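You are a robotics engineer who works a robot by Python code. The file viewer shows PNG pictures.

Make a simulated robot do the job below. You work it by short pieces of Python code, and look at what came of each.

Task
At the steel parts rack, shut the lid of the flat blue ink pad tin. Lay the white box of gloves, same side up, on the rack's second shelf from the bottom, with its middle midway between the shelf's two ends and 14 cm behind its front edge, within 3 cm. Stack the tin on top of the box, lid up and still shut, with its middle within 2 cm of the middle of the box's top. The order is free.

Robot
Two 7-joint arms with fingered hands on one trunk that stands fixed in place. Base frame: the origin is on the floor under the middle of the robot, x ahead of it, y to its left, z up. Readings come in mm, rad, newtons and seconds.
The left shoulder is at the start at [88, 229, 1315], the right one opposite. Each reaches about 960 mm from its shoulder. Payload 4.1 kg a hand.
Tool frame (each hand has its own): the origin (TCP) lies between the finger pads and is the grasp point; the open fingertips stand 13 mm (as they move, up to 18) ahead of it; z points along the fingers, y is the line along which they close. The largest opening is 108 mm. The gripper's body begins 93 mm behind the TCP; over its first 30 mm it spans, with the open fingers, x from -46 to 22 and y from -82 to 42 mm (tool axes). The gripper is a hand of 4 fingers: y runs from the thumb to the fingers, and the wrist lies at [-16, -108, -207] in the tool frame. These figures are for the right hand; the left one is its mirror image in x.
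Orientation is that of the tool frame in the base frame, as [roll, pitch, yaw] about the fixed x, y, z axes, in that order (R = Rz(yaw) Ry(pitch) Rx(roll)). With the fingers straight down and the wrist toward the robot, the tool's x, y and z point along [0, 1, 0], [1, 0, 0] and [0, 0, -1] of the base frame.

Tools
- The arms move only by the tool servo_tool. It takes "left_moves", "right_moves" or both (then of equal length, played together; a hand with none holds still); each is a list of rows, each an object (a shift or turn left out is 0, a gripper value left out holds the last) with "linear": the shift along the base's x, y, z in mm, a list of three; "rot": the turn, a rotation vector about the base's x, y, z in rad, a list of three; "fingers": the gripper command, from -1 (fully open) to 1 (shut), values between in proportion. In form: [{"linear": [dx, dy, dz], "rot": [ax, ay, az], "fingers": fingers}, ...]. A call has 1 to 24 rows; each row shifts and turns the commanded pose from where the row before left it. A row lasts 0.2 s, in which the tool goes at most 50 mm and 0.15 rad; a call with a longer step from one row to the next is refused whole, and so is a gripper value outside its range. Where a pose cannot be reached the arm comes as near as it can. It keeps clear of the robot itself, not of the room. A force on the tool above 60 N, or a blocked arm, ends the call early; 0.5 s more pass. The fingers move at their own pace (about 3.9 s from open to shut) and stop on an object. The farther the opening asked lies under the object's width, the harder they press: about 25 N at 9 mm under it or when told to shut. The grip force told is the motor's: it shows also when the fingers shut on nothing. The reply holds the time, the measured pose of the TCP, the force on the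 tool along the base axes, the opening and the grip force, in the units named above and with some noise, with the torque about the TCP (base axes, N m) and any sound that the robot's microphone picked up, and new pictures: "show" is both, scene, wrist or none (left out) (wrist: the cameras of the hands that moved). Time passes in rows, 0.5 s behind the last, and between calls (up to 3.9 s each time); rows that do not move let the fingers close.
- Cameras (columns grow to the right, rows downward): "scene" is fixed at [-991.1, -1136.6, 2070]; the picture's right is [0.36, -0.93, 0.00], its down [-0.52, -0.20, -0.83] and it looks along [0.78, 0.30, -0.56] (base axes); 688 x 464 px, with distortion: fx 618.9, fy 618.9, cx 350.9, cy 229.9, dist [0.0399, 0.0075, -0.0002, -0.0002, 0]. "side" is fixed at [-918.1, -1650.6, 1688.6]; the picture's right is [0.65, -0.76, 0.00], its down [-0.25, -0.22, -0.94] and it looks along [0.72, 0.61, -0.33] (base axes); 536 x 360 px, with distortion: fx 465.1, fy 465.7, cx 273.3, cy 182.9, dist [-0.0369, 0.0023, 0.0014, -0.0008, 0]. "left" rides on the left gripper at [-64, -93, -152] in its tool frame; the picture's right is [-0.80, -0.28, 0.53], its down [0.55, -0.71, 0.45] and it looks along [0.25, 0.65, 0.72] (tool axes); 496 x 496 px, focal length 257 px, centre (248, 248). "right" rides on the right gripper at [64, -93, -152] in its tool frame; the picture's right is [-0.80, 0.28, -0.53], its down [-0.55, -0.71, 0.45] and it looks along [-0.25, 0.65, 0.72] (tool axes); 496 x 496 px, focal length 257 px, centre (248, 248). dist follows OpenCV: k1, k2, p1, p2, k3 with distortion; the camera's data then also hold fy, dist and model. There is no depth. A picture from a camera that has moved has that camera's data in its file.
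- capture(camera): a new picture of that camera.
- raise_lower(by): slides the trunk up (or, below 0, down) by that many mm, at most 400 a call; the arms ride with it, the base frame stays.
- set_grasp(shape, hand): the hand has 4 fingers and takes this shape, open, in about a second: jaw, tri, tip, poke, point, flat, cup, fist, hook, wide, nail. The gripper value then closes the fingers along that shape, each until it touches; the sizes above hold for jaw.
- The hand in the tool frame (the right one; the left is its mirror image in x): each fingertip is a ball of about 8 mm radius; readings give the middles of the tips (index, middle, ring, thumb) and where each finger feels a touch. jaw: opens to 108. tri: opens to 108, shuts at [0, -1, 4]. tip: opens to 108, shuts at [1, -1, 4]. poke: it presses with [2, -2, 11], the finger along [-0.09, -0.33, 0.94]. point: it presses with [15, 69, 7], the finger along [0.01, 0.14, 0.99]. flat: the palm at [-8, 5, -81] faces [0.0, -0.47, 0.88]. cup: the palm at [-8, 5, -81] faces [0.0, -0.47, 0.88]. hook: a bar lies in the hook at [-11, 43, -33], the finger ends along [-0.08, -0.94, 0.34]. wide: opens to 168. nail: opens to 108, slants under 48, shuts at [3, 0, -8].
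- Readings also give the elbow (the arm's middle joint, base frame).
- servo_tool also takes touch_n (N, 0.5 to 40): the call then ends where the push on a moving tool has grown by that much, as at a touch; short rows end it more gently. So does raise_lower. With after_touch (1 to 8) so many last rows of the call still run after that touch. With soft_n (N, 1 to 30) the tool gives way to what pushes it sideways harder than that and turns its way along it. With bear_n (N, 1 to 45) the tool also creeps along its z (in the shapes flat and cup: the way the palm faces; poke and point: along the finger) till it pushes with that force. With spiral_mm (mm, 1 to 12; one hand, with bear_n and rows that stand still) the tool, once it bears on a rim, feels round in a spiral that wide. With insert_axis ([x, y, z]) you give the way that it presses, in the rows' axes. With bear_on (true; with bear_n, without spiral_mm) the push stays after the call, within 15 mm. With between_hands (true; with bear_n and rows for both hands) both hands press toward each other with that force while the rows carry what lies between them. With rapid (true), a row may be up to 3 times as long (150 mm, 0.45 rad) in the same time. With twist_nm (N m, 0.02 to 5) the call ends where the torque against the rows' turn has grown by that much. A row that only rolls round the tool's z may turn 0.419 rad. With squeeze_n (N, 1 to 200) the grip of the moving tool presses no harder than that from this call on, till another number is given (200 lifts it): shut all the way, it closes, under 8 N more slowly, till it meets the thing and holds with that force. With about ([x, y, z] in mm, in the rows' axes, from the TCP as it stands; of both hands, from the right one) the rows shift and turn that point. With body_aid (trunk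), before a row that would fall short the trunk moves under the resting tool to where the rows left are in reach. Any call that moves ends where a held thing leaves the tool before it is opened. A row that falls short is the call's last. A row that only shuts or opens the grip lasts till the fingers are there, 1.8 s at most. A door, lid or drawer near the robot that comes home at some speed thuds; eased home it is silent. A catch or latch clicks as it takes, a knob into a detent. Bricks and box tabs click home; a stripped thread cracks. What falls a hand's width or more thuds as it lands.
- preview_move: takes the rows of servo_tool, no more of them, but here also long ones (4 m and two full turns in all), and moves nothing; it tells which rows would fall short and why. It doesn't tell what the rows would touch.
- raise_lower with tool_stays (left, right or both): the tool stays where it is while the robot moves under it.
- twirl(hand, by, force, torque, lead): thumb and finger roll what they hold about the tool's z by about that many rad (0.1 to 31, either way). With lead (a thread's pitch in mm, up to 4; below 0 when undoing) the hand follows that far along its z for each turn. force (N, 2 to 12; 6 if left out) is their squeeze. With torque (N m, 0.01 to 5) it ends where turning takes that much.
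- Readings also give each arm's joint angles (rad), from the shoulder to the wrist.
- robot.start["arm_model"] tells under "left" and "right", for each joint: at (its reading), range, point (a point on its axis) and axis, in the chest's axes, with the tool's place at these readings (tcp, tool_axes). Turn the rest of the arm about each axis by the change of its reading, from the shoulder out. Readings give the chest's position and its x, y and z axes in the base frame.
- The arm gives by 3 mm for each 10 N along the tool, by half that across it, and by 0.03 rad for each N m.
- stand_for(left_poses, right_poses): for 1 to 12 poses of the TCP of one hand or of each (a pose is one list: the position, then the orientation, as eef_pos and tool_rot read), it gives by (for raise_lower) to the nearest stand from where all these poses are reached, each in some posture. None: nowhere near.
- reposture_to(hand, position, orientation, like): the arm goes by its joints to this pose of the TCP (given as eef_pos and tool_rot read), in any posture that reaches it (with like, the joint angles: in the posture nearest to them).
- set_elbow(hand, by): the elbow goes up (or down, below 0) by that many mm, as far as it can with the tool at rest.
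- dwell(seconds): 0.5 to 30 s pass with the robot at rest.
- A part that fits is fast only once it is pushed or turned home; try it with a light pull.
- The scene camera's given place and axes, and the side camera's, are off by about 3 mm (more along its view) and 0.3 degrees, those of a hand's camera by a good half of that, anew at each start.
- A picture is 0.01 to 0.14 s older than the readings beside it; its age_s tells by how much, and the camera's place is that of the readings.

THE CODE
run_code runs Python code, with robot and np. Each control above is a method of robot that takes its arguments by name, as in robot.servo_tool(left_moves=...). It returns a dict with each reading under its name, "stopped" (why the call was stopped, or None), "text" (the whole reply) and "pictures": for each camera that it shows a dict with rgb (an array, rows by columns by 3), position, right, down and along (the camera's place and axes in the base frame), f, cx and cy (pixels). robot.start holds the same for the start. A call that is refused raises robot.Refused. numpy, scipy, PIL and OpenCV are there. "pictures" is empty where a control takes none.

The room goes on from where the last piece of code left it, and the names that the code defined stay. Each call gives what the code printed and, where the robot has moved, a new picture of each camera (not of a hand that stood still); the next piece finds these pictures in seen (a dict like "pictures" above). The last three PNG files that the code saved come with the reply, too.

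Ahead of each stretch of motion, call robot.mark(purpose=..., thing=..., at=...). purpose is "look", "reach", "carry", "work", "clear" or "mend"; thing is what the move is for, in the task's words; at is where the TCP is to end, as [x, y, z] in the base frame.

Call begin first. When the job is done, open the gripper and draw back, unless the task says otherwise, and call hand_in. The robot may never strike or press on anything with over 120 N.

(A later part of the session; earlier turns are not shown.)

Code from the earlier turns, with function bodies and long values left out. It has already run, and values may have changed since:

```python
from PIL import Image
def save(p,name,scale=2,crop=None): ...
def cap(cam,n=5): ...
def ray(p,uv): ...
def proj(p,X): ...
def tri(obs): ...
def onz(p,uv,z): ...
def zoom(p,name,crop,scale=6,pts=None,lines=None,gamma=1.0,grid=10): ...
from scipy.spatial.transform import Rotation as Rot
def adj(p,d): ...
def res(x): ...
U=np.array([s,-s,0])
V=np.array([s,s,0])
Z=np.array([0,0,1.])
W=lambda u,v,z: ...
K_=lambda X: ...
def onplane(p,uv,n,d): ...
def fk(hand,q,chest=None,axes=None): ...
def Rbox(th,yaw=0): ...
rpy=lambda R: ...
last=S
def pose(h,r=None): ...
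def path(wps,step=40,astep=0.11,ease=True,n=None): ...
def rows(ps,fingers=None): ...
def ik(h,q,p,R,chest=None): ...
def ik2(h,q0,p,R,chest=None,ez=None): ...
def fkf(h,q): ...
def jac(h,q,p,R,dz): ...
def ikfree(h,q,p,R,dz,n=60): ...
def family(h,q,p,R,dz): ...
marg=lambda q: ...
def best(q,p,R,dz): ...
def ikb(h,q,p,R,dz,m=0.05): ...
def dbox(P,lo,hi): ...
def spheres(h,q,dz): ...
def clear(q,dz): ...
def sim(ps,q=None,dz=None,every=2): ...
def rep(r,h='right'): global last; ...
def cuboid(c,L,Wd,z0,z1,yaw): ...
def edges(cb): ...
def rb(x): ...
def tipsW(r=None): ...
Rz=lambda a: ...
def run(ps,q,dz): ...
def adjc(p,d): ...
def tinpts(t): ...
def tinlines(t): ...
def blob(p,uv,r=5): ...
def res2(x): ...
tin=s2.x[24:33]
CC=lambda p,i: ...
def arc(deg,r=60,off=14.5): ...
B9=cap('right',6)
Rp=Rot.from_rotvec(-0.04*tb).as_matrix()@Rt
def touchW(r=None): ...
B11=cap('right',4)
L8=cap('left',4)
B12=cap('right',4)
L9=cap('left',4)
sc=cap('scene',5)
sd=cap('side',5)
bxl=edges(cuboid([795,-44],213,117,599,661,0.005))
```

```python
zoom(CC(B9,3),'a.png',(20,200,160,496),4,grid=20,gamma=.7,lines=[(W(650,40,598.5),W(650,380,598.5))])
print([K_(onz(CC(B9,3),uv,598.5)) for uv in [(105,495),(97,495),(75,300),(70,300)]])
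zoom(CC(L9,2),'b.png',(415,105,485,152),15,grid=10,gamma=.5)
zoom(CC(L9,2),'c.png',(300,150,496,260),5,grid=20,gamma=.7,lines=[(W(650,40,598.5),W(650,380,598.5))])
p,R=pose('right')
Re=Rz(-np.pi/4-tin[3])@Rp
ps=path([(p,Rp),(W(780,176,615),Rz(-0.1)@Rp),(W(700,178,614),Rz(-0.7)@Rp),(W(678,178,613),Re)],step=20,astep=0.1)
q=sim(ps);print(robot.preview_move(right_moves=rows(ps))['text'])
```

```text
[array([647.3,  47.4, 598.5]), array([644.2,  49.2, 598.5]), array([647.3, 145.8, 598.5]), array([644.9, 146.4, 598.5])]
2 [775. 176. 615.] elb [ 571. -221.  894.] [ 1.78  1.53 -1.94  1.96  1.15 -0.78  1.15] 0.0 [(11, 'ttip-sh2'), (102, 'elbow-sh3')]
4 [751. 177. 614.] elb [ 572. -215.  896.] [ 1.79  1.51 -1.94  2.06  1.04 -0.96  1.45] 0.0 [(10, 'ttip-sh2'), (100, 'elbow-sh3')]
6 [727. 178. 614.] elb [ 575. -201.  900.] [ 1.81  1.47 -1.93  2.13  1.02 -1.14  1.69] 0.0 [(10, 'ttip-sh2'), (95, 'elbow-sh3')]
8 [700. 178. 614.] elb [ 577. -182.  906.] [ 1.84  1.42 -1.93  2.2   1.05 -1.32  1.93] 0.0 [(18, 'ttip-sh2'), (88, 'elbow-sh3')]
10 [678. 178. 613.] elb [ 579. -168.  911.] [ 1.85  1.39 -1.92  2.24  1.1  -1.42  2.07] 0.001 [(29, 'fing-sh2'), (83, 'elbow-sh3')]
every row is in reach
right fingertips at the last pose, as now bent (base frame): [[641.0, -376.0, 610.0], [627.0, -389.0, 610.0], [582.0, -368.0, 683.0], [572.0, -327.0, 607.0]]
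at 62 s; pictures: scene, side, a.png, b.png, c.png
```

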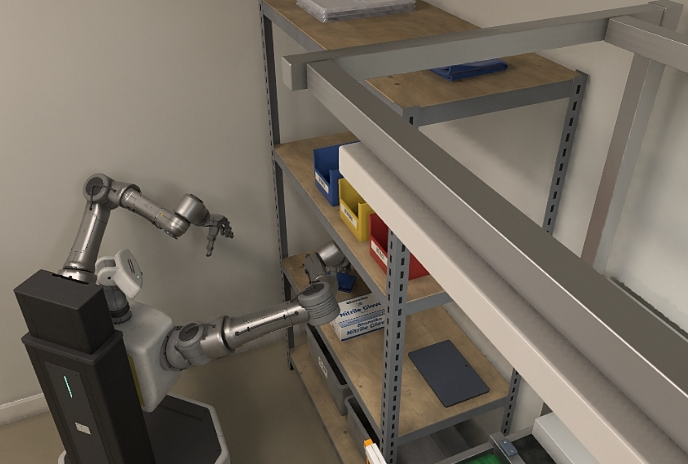

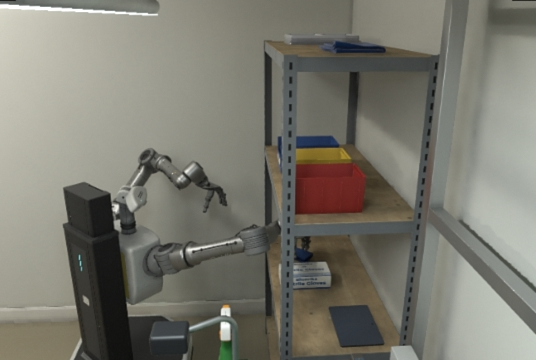

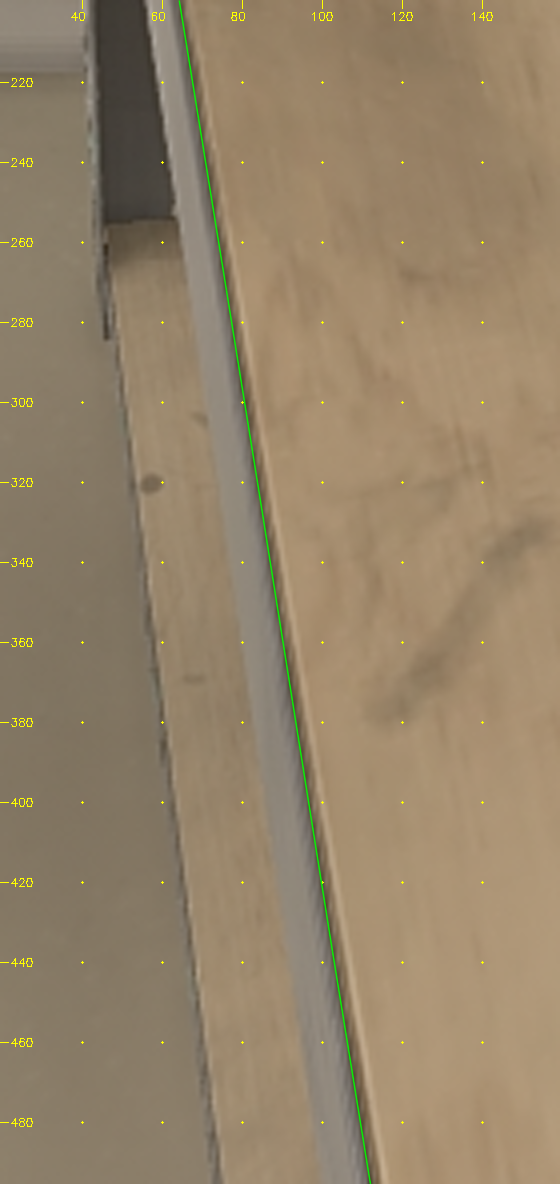

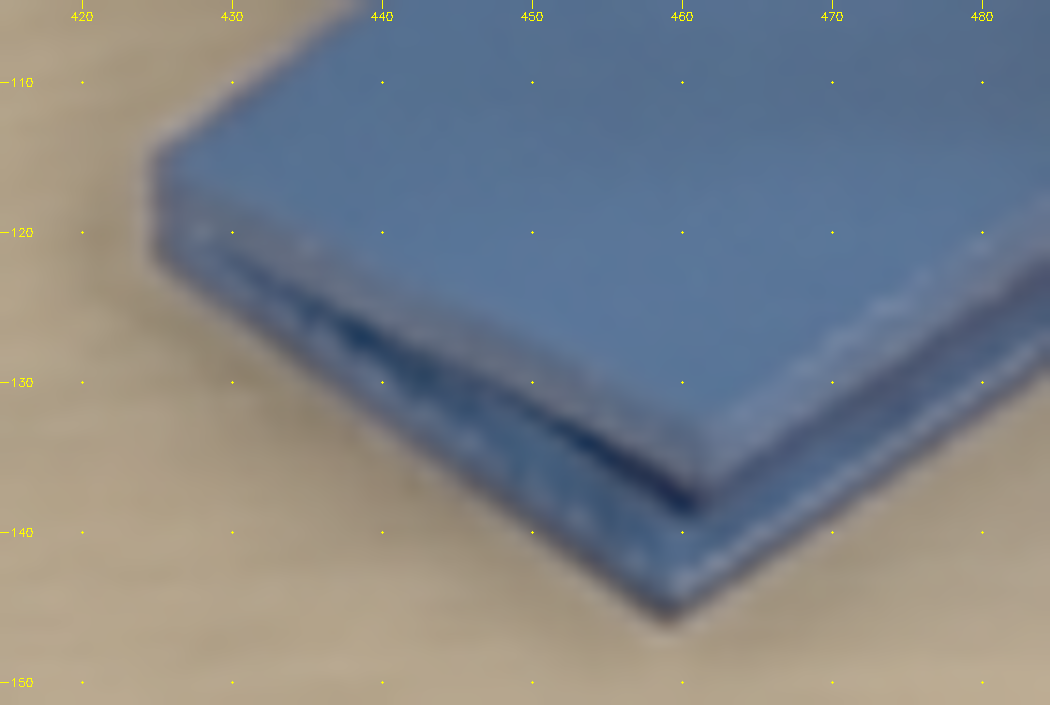

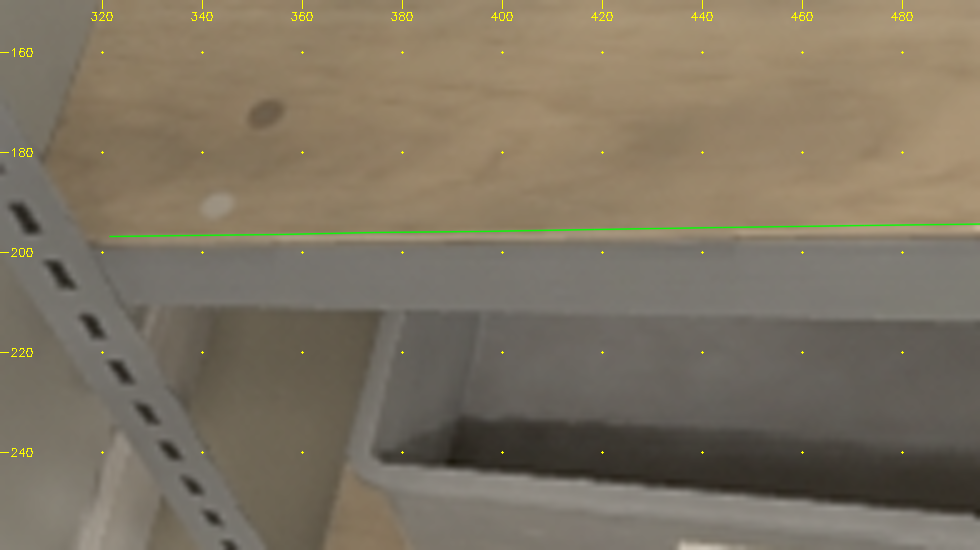

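```python
pe=W(679.5,178,613)
robot.mark(purpose='mend',thing='flat blue ink pad tin',at=pe.tolist())
ps=path([(p,Rp),(W(785,176,615.5),Rz(-0.08)@Rp),(W(700,178,614),Rz(-0.72)@Rp),(pe,Re)],step=14,astep=0.085)
r=rep(robot.servo_tool(right_moves=rows(ps)));cmd=ps[-1]
print([None if t is None else K_(t) for t in touchW()],K_(tipsW()))
B13=cap('right',4);L10=cap('left',4)
zoom(CC(B13,3),'a.png',(130,200,330,420),5,grid=20,gamma=.5)
zoom(CC(L10,2),'b.png',(330,100,496,260),6,grid=10,gamma=.5)
```

```text
stop: None t 65.8 tcp [680.6 178.4 612.5] [607.4, -355.1, 612.5] rot [3.107, 0.001, 0.79] F [1.3, -0.3, 2.3] T [0.05, 0.09, -0.03] w 64.1 gf 14.0
   q [1.855, 1.393, -1.908, 2.241, 1.103, -1.426, 2.054] elb [ 577.7 -172.   910.1] dz -541 [(33, 'fing-sh2'), (84, 'elbow-sh3')] tips [[9.0, 39.0, 4.2], [-9.2, 38.6, 3.4], [-27.2, -4.7, -71.1], [-5.5, -42.9, 3.1]]
   {'right_touch': [[9.9, 32.7, 3.8], [-8.9, 33.8, 3.2], None, [-4.9, -38.2, 3.1]], "right joints allow a turn about the tool's z of": [1.222, -4.538]}
[array([713.4, 188.4, 609.8]), array([714.5, 169.6, 610.5]), None, array([642.5, 173.3, 608.1])] [[719.7 187.6 609.6]
 [719.3 169.4 610.4]
 [673.6 151.2 683.4]
 [637.8 172.7 607.9]]
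at 66 s; pictures: scene, right, side, a.png, b.png
```

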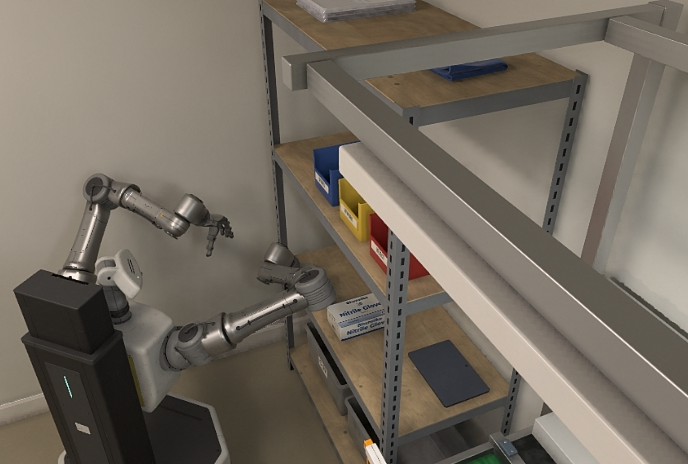

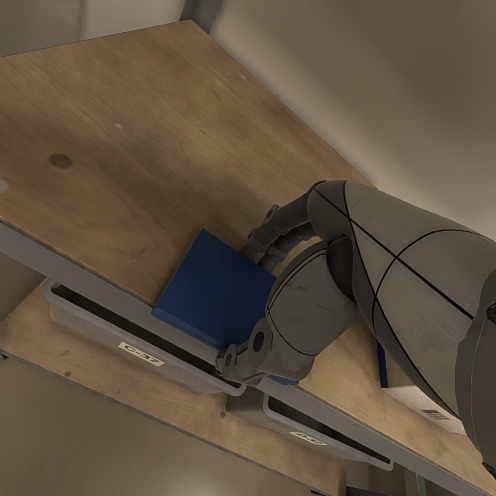

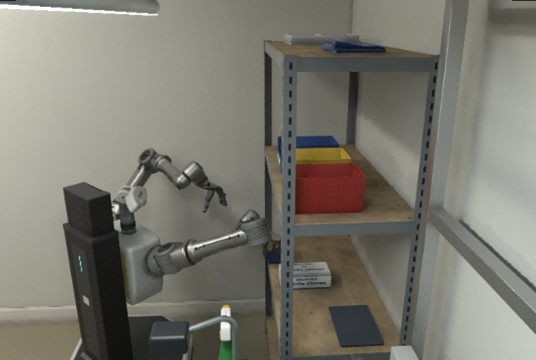

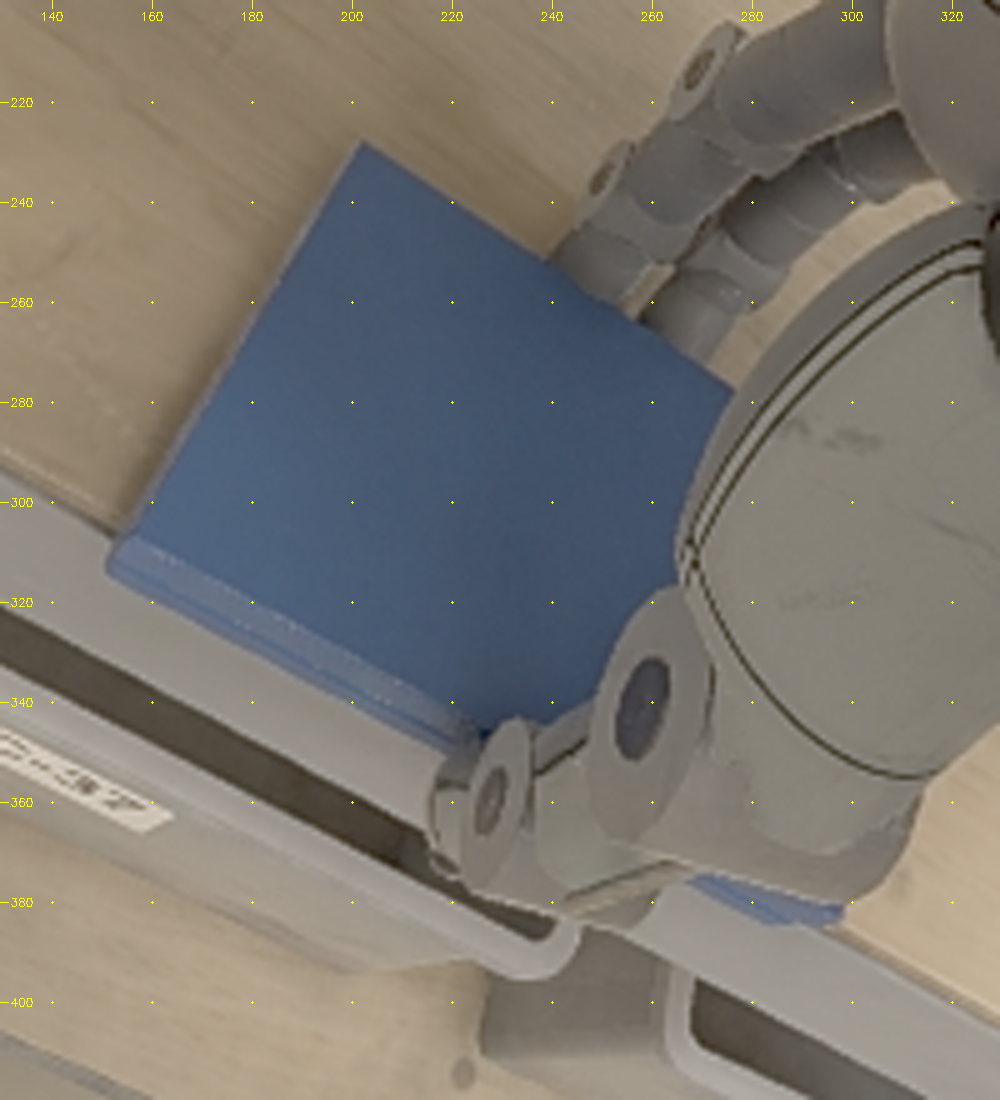

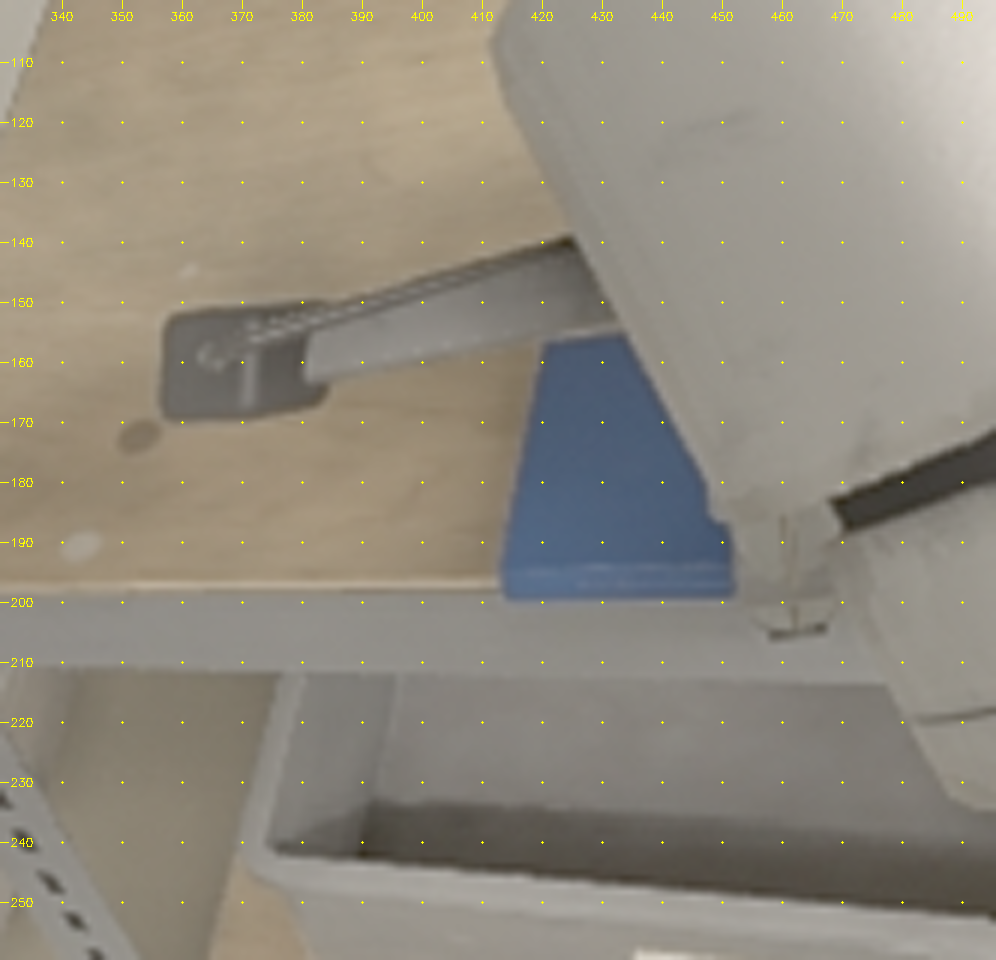

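```python
from scipy.ndimage import map_coordinates
B13=cap('right',10);pB=CC(B13,3)
zs=np.arange(594,621,1.0);vs=np.arange(190,220,1.0)
g=pB['rgb']
for z in zs:
    uv=proj(pB,[W(642.5,v,z) for v in vs]);print(z,[round(map_coordinates(g[...,c],[uv[:,1],uv[:,0]],order=1).mean(),1) for c in (0,2)])
print([K_(onz(pB,uv,614.3)) for uv in [(202,227.5),(155.5,307),(298.5,381)]])
```

```text
594.0 [np.float64(76.6), np.float64(72.6)]
595.0 [np.float64(65.6), np.float64(69.1)]
596.0 [np.float64(50.9), np.float64(62.5)]
597.0 [np.float64(43.3), np.float64(62.0)]
598.0 [np.float64(41.3), np.float64(65.4)]
599.0 [np.float64(38.8), np.float64(66.4)]
600.0 [np.float64(34.8), np.float64(64.4)]
601.0 [np.float64(34.9), np.float64(64.8)]
602.0 [np.float64(39.0), np.float64(67.9)]
603.0 [np.float64(41.2), np.float64(68.5)]
604.0 [np.float64(41.3), np.float64(67.3)]
605.0 [np.float64(41.2), np.float64(66.7)]
606.0 [np.float64(41.1), np.float64(66.9)]
607.0 [np.float64(40.2), np.float64(66.8)]
608.0 [np.float64(39.9), np.float64(67.7)]
609.0 [np.float64(39.8), np.float64(68.8)]
610.0 [np.float64(32.7), np.float64(63.1)]
611.0 [np.float64(24.7), np.float64(56.3)]
612.0 [np.float64(22.7), np.float64(55.2)]
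613.0 [np.float64(22.8), np.float64(55.8)]
614.0 [np.float64(22.8), np.float64(55.9)]
615.0 [np.float64(22.6), np.float64(55.7)]
616.0 [np.float64(22.5), np.float64(55.5)]
617.0 [np.float64(22.4), np.float64(55.3)]
618.0 [np.float64(22.4), np.float64(55.2)]
619.0 [np.float64(22.4), np.float64(54.9)]
620.0 [np.float64(22.3), np.float64(54.6)]
[array([710.6, 230.1, 614.3]), array([639.9, 228.9, 614.3]), array([643.7, 120.6, 614.3])]
at 66 s; pictures: none, as the robot has not moved
```

```python
robot.mark(purpose='mend',thing='flat blue ink pad tin',at=(pe-Z*3.6).tolist())
rr=[dict(fingers=-0.48)]+[dict(linear=(-Z*1.8-U*0.5).tolist(),rot=(-0.0375*V).tolist())]*2+[dict()]+[dict(fingers=1)]
r=rep(robot.servo_tool(right_moves=rr,squeeze_n=14))
Rq=Rot.from_rotvec(-0.075*V).as_matrix()@Re;cmd=(pe-Z*3.6-U,Rq)
print([None if t is None else K_(t) for t in touchW()],K_(tipsW()))
B14=cap('right',6);L11=cap('left',4)
zoom(CC(B14,3),'a.png',(130,200,330,420),5,grid=20,gamma=.5)
zoom(CC(L11,2),'b.png',(390,140,496,230),9,grid=10,gamma=.5)
```

```text
stop: None t 68.9 tcp [679.6 179.7 607.4] [607.6, -353.5, 607.4] rot [3.032, -0.001, 0.79] F [-0.6, 0.7, 1.2] T [0.0, 0.03, 0.03] w 66.9 gf 14.2
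   q [1.836, 1.381, -1.927, 2.281, 1.002, -1.47, 2.124] elb [ 579.9 -166.9  906.2] dz -541 [(34, 'ttip-sh2'), (87, 'elbow-sh3')] tips [[8.2, 40.6, 4.4], [-8.8, 42.7, 4.7], [-27.2, -8.0, -64.6], [-4.4, -41.3, 2.4]]
   {'left_mean force': [-0.33, -0.09, -0.03], 'right_mean force': [-0.06, -0.03, -0.02], 'right_touch': [[8.7, 36.6, 4.2], [-9.6, 36.5, 3.1], None, [-3.2, -35.0, 3.6]], "right joints allow a turn about the tool's z of": [1.571, -4.712]}
[array([716.4, 188.6, 607.2]), array([716.3, 170.3, 608.3]), None, array([645.2, 176.3, 600. ])] [[720.4 188.1 607.5]
 [722.6 171.1 607.4]
 [664.7 152.3 670.7]
 [638.8 175.1 600.5]]
at 69 s; pictures: scene, right, side, a.png, b.png
```

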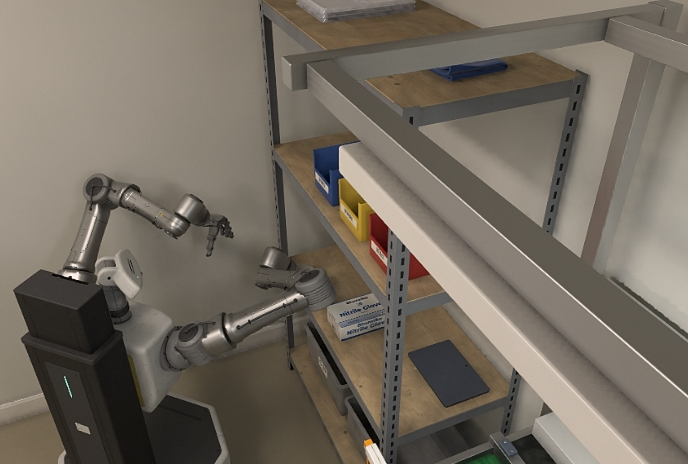

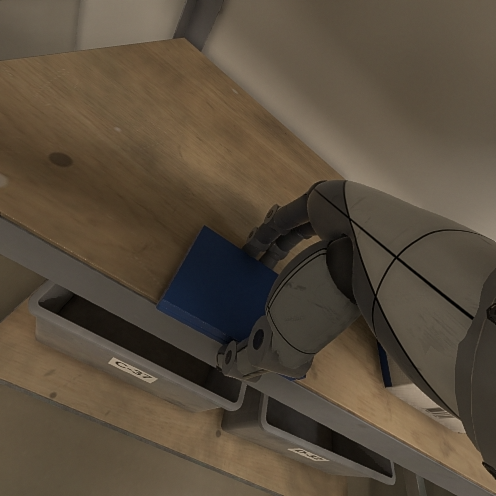

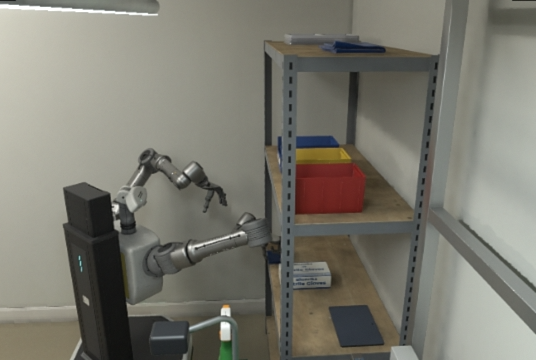

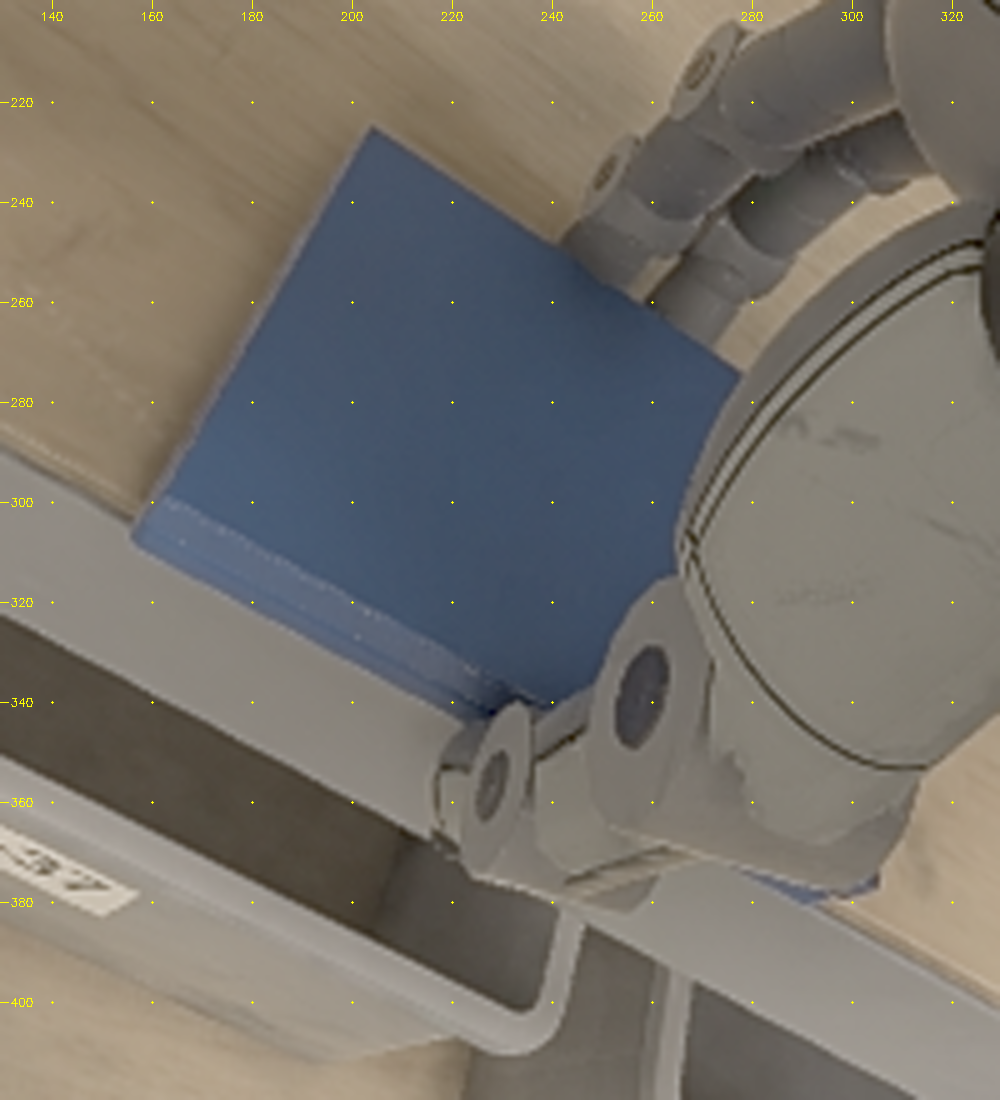

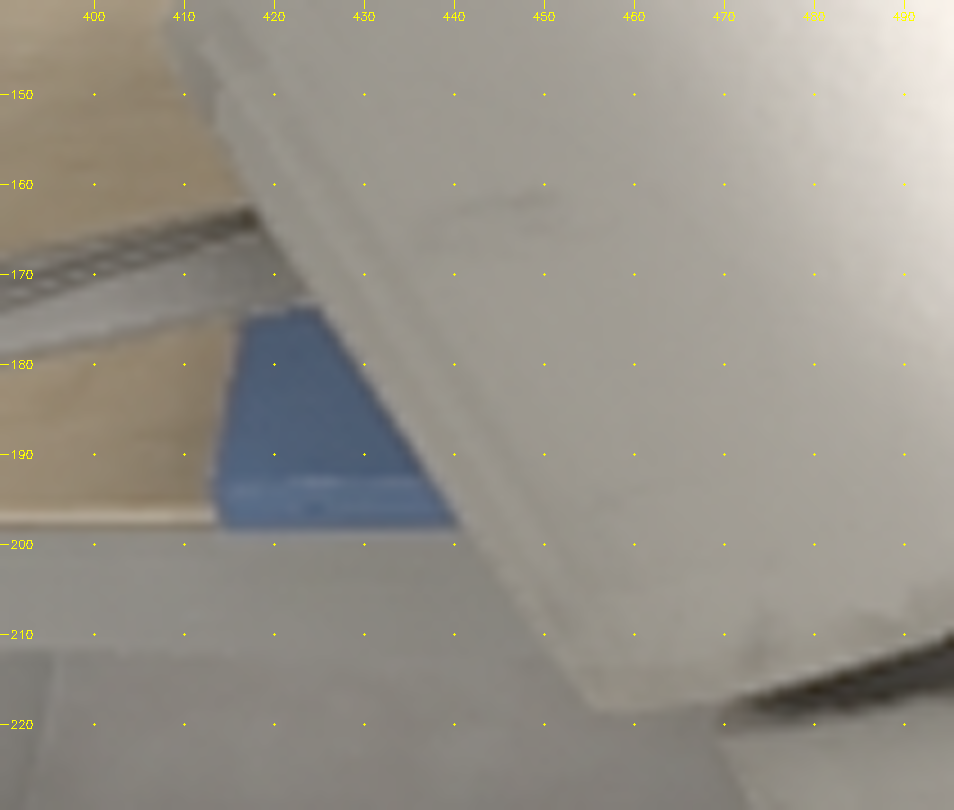

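```python
pg,Rgt=pose('right')
pB=CC(B14,3);cs=[onz(pB,uv,614) for uv in [(204,224.5),(163,298.5),(305.5,374)]];print([K_(c) for c in cs])
robot.mark(purpose='carry',thing='flat blue ink pad tin',at=W(793,-44,676).tolist())
r=rep(robot.servo_tool(right_moves=[dict(linear=[0,0,4]),dict(linear=[0,0,6]),dict(linear=[0,0,6])]));cmd=(cmd[0]+Z*16,Rq)
print([None if t is None else K_(t) for t in touchW()],K_(tipsW()))
B15=cap('right',6);sc=cap('scene',6)
zoom(CC(B15,3),'a.png',(130,200,330,420),5,grid=20,gamma=.5)
bxl=edges(cuboid([793,-44],213,117,599,661,0.005))
zoom(CC(sc,0),'b.png',(315,280,405,350),10,grid=10,gamma=.7,lines=bxl)
zoom(CC(B15,3),'c.png',(360,320,496,460),6,grid=20,gamma=.6,lines=bxl)
```

```text
[array([713.3, 230.3, 614. ]), array([643. , 228.7, 614. ]), array([646.8, 120.8, 614. ])]
stop: None t 70.0 tcp [680.4 177.8 624. ] [606.9, -355.4, 624.0] rot [3.03, -0.003, 0.79] F [1.1, -0.6, -1.2] T [0.01, 0.02, 0.02] w 66.9 gf 14.0
   q [1.88, 1.386, -1.936, 2.276, 1.035, -1.47, 2.103] elb [ 575.2 -164.5  913.5] dz -541 [(40, 'ttip-sh2'), (80, 'elbow-sh3')] tips [[8.6, 40.9, 4.9], [-8.8, 40.8, 4.5], [-26.8, -3.7, -71.4], [-4.4, -41.3, 2.4]]
   {'right_touch': [[9.3, 36.4, 4.2], [-9.0, 36.0, 3.9], None, [-4.8, -36.3, 3.9]], "right joints allow a turn about the tool's z of": [1.571, -4.712]}
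[array([717.1, 187.3, 623.9]), array([716.7, 169. , 624.1]), None, array([644.8, 172.9, 616.1])] [[721.6 186.6 623.7]
 [721.5 169.2 624. ]
 [668.9 150.8 694.5]
 [639.7 173.3 617. ]]
at 70 s; pictures: scene, right, side, a.png, b.png, c.png
```

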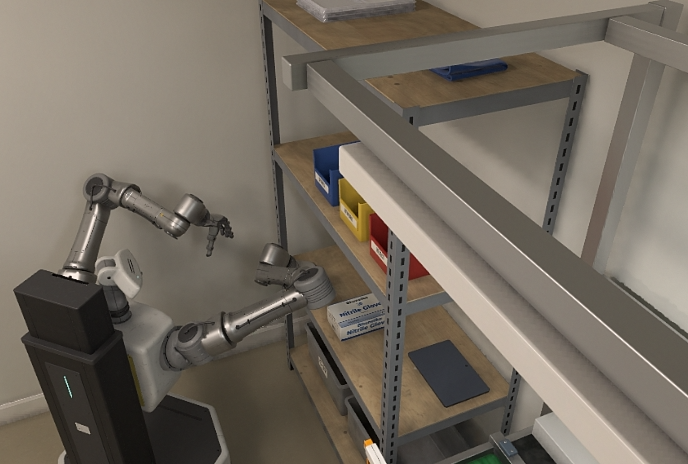

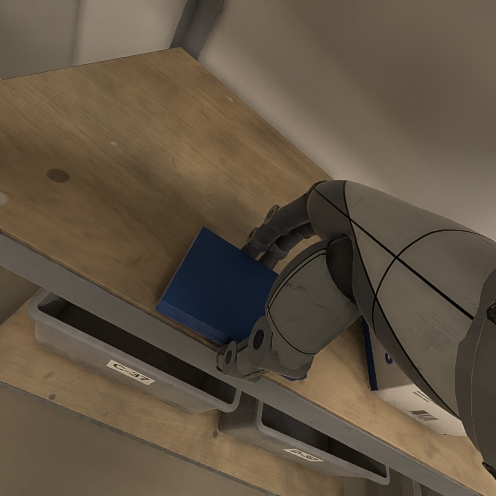

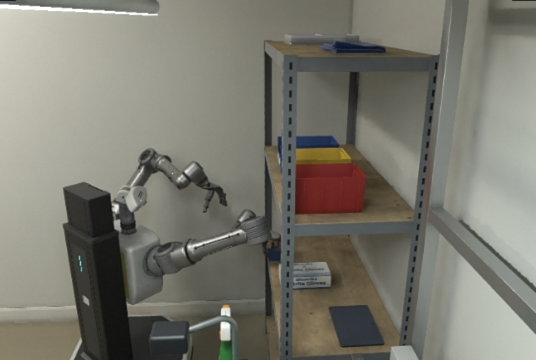

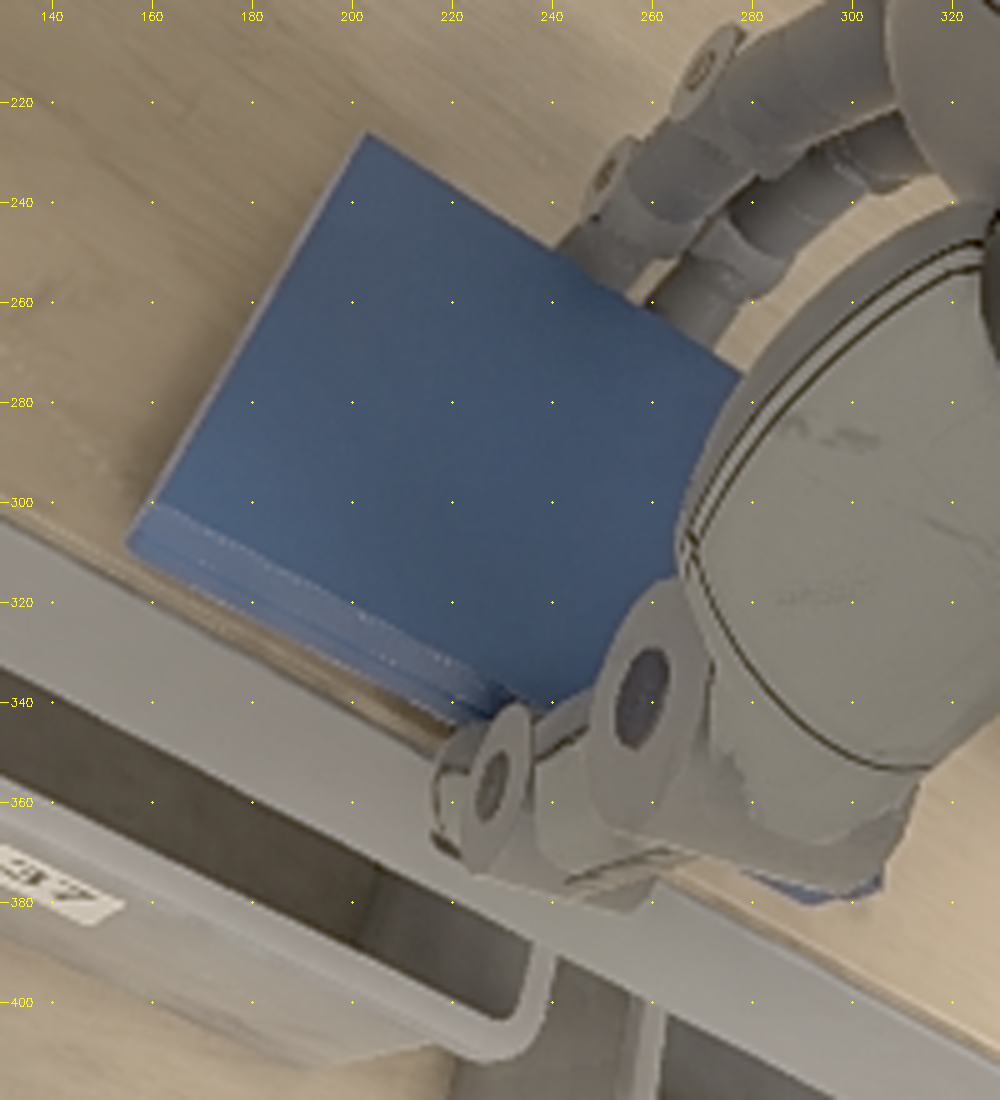

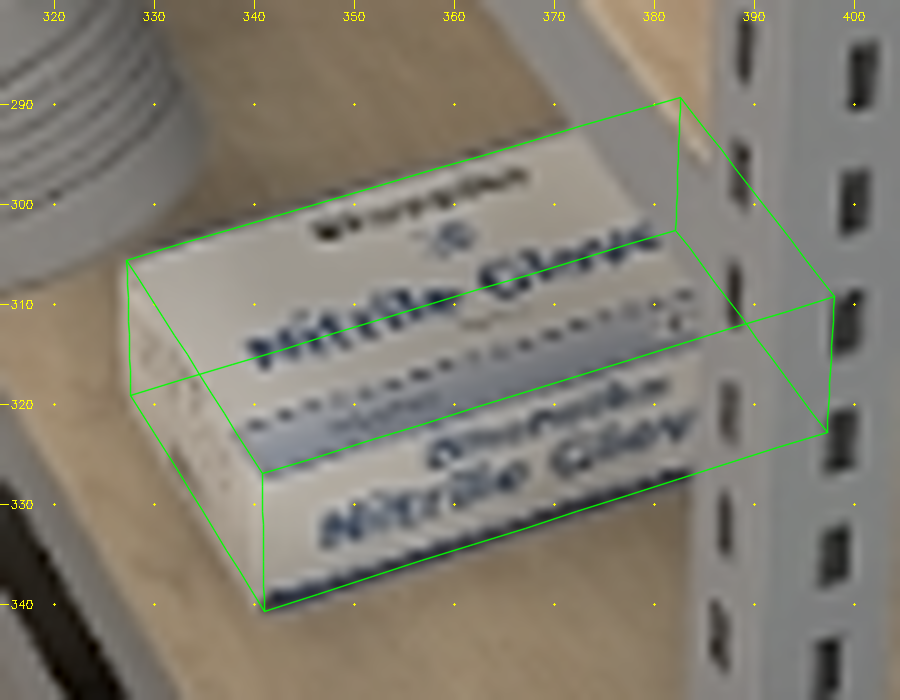

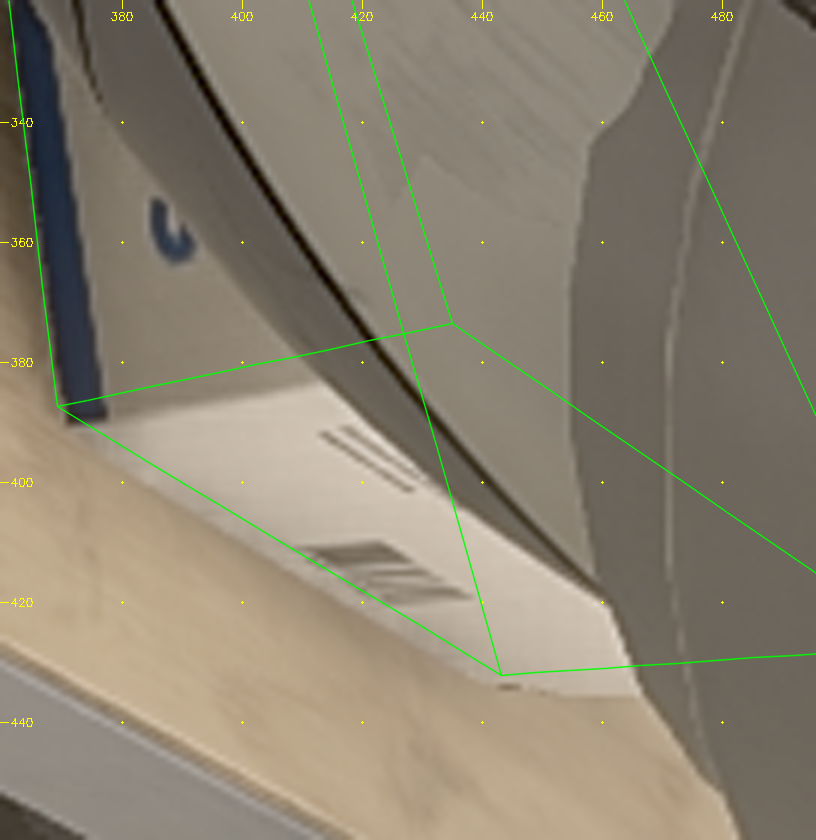

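```python
Rpl=Rot.from_rotvec(0.085*V).as_matrix()@Rq
tg=W(791,-41,684)
ps=path([cmd,(W(700,155,672),Rq),(W(735,90,703),Rq),(W(782,-20,699),Rpl),(tg,Rpl)],step=24,astep=0.08)
q,a=run(ps,last['right_joint angles'],-541);print(a)
pv=robot.preview_move(right_moves=rows(ps))['text'];print(pv)
if pv.startswith('every') and a[0][0]>25:
    robot.mark(purpose='carry',thing='flat blue ink pad tin',at=W(791,-41,674).tolist())
    r=rep(robot.servo_tool(right_moves=rows(ps)));cmd=ps[-1]
    if r['stopped'] is None and np.linalg.norm(pose('right')[0]-tg)<5 and r['right_grip_width']>60:
        r=rep(robot.servo_tool(right_moves=[dict(linear=[0,0,-2])]*10,touch_n=2.5))
print([None if t is None else K_(t) for t in touchW()],K_(tipsW()))
B16=cap('right',6);sd=cap('side',6)
zoom(CC(B16,3),'a.png',(40,150,400,496),3,grid=20,gamma=.6,lines=bxl)
zoom(CC(sd,1),'b.png',(265,235,355,300),10,grid=10,gamma=.7)
```

```text
((77, 'elbow-sh3'), np.float64(0.0), np.float64(0.24), [497.0, -350.0, 879.0])
every row is in reach
right fingertips at the last pose, as now bent (base frame): [[567.0, -612.0, 679.0], [554.0, -624.0, 680.0], [508.0, -604.0, 754.0], [499.0, -563.0, 679.0]]
stop: None t 73.3 tcp [792.  -41.2 683.1] [530.9, -589.2, 683.1] rot [3.116, 0.004, 0.788] F [0.0, 0.3, -0.9] T [0.0, 0.03, 0.03] w 66.1 gf 14.2
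   q [1.864, 1.922, -1.838, 2.108, 1.168, -1.295, 1.393] elb [ 495.8 -352.   879.2] dz -541 [(84, 'ttip-sh2'), (105, 'wrist-sh3')] tips [[9.4, 41.3, 4.3], [-8.8, 40.8, 4.5], [-26.8, -3.7, -71.4], [-4.3, -41.5, 2.7]]
   {'right_touch': [[9.6, 36.0, 4.3], [-9.2, 35.6, 3.8], None, [-3.6, -35.9, 3.6]], "right joints allow a turn about the tool's z of": [2.094, -3.84]}
stop: stopped in row 4 (right hand): the force on the tool changed by as much as was asked; the commanded pose now lies on the row's line, as far along as the tool got t 74.6 tcp [791.4 -40.9 677.7] [530.7, -588.5, 677.7] rot [3.116, 0.004, 0.788] F [-0.8, 0.9, -0.8] T [0.01, 0.03, 0.02] w 66.1 gf 14.1
   q [1.854, 1.922, -1.838, 2.114, 1.161, -1.288, 1.401] elb [ 495.8 -352.   879.2] dz -541 [(80, 'ttip-sh2'), (109, 'wrist-sh3')] tips [[9.4, 41.3, 4.3], [-8.8, 40.8, 4.5], [-26.8, -3.7, -71.4], [-4.3, -41.5, 2.7]]
   {'right_touch': [[10.0, 35.6, 4.1], [-9.2, 35.9, 3.5], None, [-4.4, -35.8, 4.3]], "right joints allow a turn about the tool's z of": [2.094, -3.84], 'stopped in row 4 (right hand)': "the force on the tool changed by as much as was asked; the commanded pose now lies on the row's line, as far along as the tool got"}
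[array([827. , -30.8, 674.5]), array([827.4, -50. , 675.2]), None, array([755.8, -45.4, 672.5])] [[832.8 -31.4 674.4]
 [832.3 -49.6 674.3]
 [785.9 -67.4 749.1]
 [750.  -45.3 674. ]]
at 75 s; pictures: scene, right, side, a.png, b.png
```

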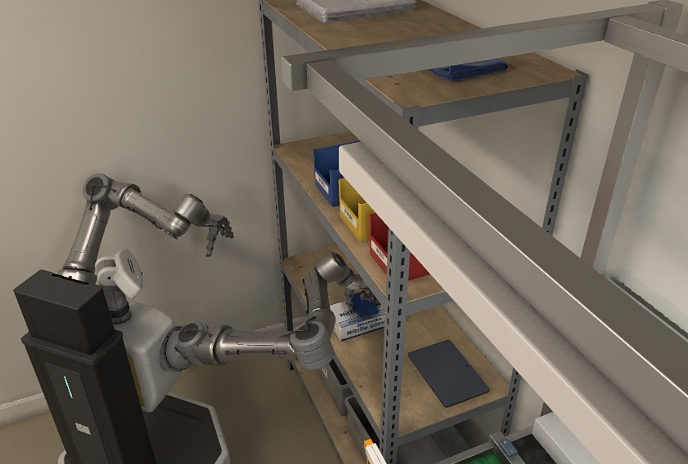

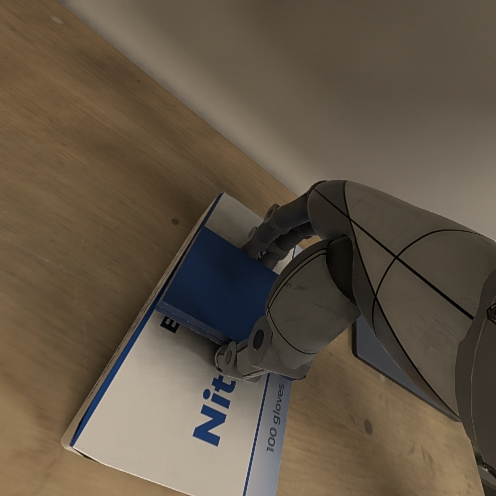

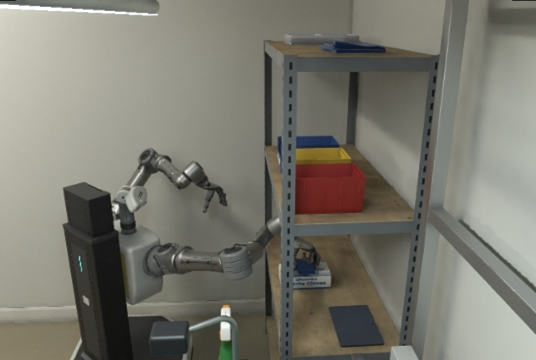

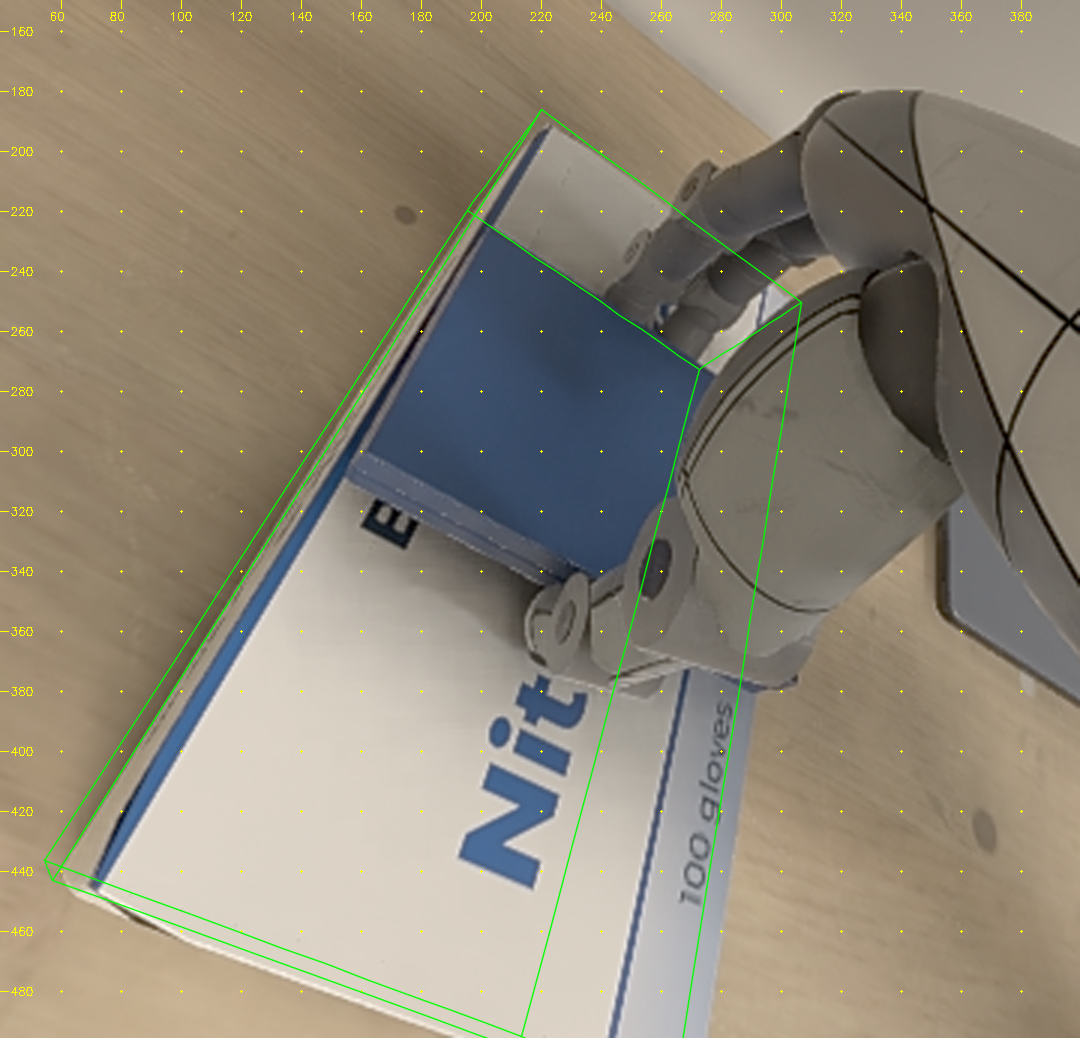

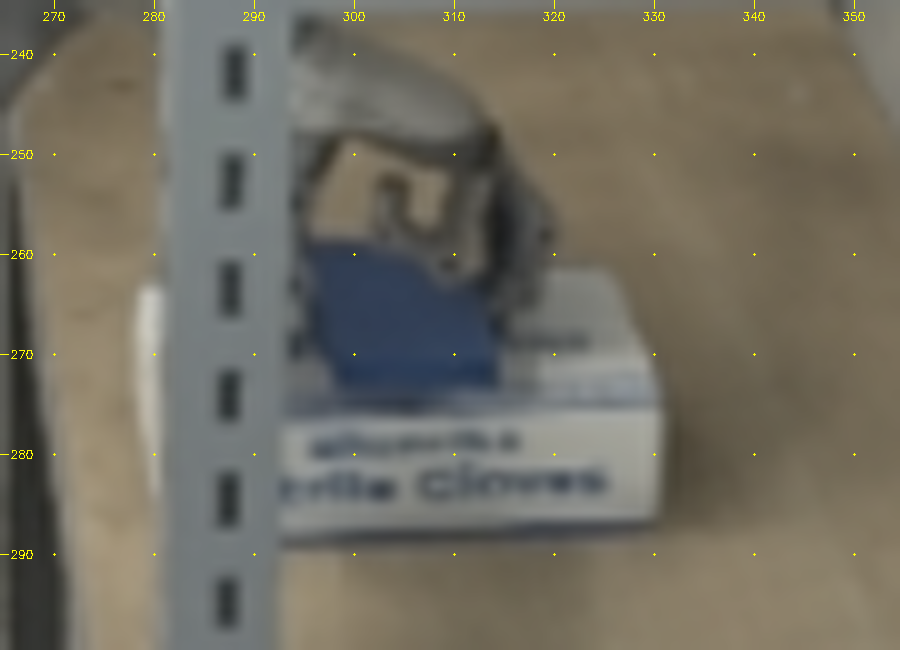

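```python
pB=CC(B16,3)
for z in [659,662,665]: print(z,[K_(onz(pB,uv,z)) for uv in [(222.5,191),(70,446),(292,380),(276,495),(190,494),(300,245),(150,310)]])
p,R=pose('right');ct=Rgt.T@((cs[0]+cs[2])/2-pg);print('tin top mid',K_(p+R@ct))
s_=CC(sc,0);print(K_(tri([(pB,(70,446)),(s_,(327,305.7))])[0]),K_(tri([(pB,(222.5,191)),(CC(sd,1),(325.5,261.3))])[0]))
```

```text
659 [array([897.7,  10.4, 659. ]), array([686.7,   8.3, 659. ]), array([ 764., -110.,  659.]), array([ 697.8, -110.8,  659. ]), array([685.5, -56.3, 659. ]), array([902.9, -93.3, 659. ]), array([758.2,   9.7, 659. ])]
662 [array([894. ,  10.7, 662. ]), array([686.8,   8.6, 662. ]), array([ 762.8, -107.6,  662. ]), array([ 697.7, -108.4,  662. ]), array([685.6, -54.9, 662. ]), array([899.1, -91.1, 662. ]), array([757.,  10., 662.])]
665 [array([890.3,  10.8, 665. ]), array([686.9,   8.8, 665. ]), array([ 761.5, -105.1,  665. ]), array([ 697.6, -106.1,  665. ]), array([685.8, -53.5, 665. ]), array([895.3, -89.1, 665. ]), array([755.8,  10.3, 665. ])]
tin top mid [792.4 -44.9 684.3]
[685.3   9.3 664.2] [894.3  11.  663. ]
at 75 s; pictures: none, as the robot has not moved
```

```python
robot.mark(purpose='carry',thing='flat blue ink pad tin',at=W(790,-44,675.5).tolist())
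r=rep(robot.servo_tool(right_moves=[dict(linear=W(-1.5,-2.8,-0.7).tolist()),dict(linear=[0,0,-1.5]),dict(fingers=-0.33),dict(fingers=-0.44),dict(fingers=-0.65)]))
print([None if t is None else K_(t) for t in touchW()],K_(tipsW()))
B17=cap('right',6)
zoom(CC(B17,3),'a.png',(40,150,400,496),3,grid=20,gamma=.6)
```

```text
stop: None t 76.9 tcp [790.1 -44.8 677.1] [527.0, -590.3, 677.1] rot [3.117, 0.007, 0.789] F [-0.1, -0.7, 1.2] T [0.08, 0.11, 0.0] w 90.9 gf 8.1
   q [1.848, 1.93, -1.84, 2.122, 1.155, -1.285, 1.401] elb [ 496.2 -354.4  876.6] dz -540 [(78, 'ttip-sh2'), (111, 'wrist-sh3')] tips [[9.2, 50.4, 4.8], [-9.1, 50.7, 3.6], [-27.0, -8.1, -59.5], [-6.4, -54.8, 2.1]]
   {'left_mean force': [-0.03, 0.03, -0.03], 'right_mean force': [0.74, -0.3, 2.32], 'right_touch': [None, None, None, [-3.9, -61.7, 10.4]], "right joints allow a turn about the tool's z of": [1.92, -3.84]}
[None, None, None, array([728.6, -48.9, 665.2])] [[840.5 -35.4 673.5]
 [840.9 -53.7 674.8]
 [780.6 -71.4 736.6]
 [735.3 -51.4 673.7]]
at 77 s; pictures: scene, right, side, a.png
```

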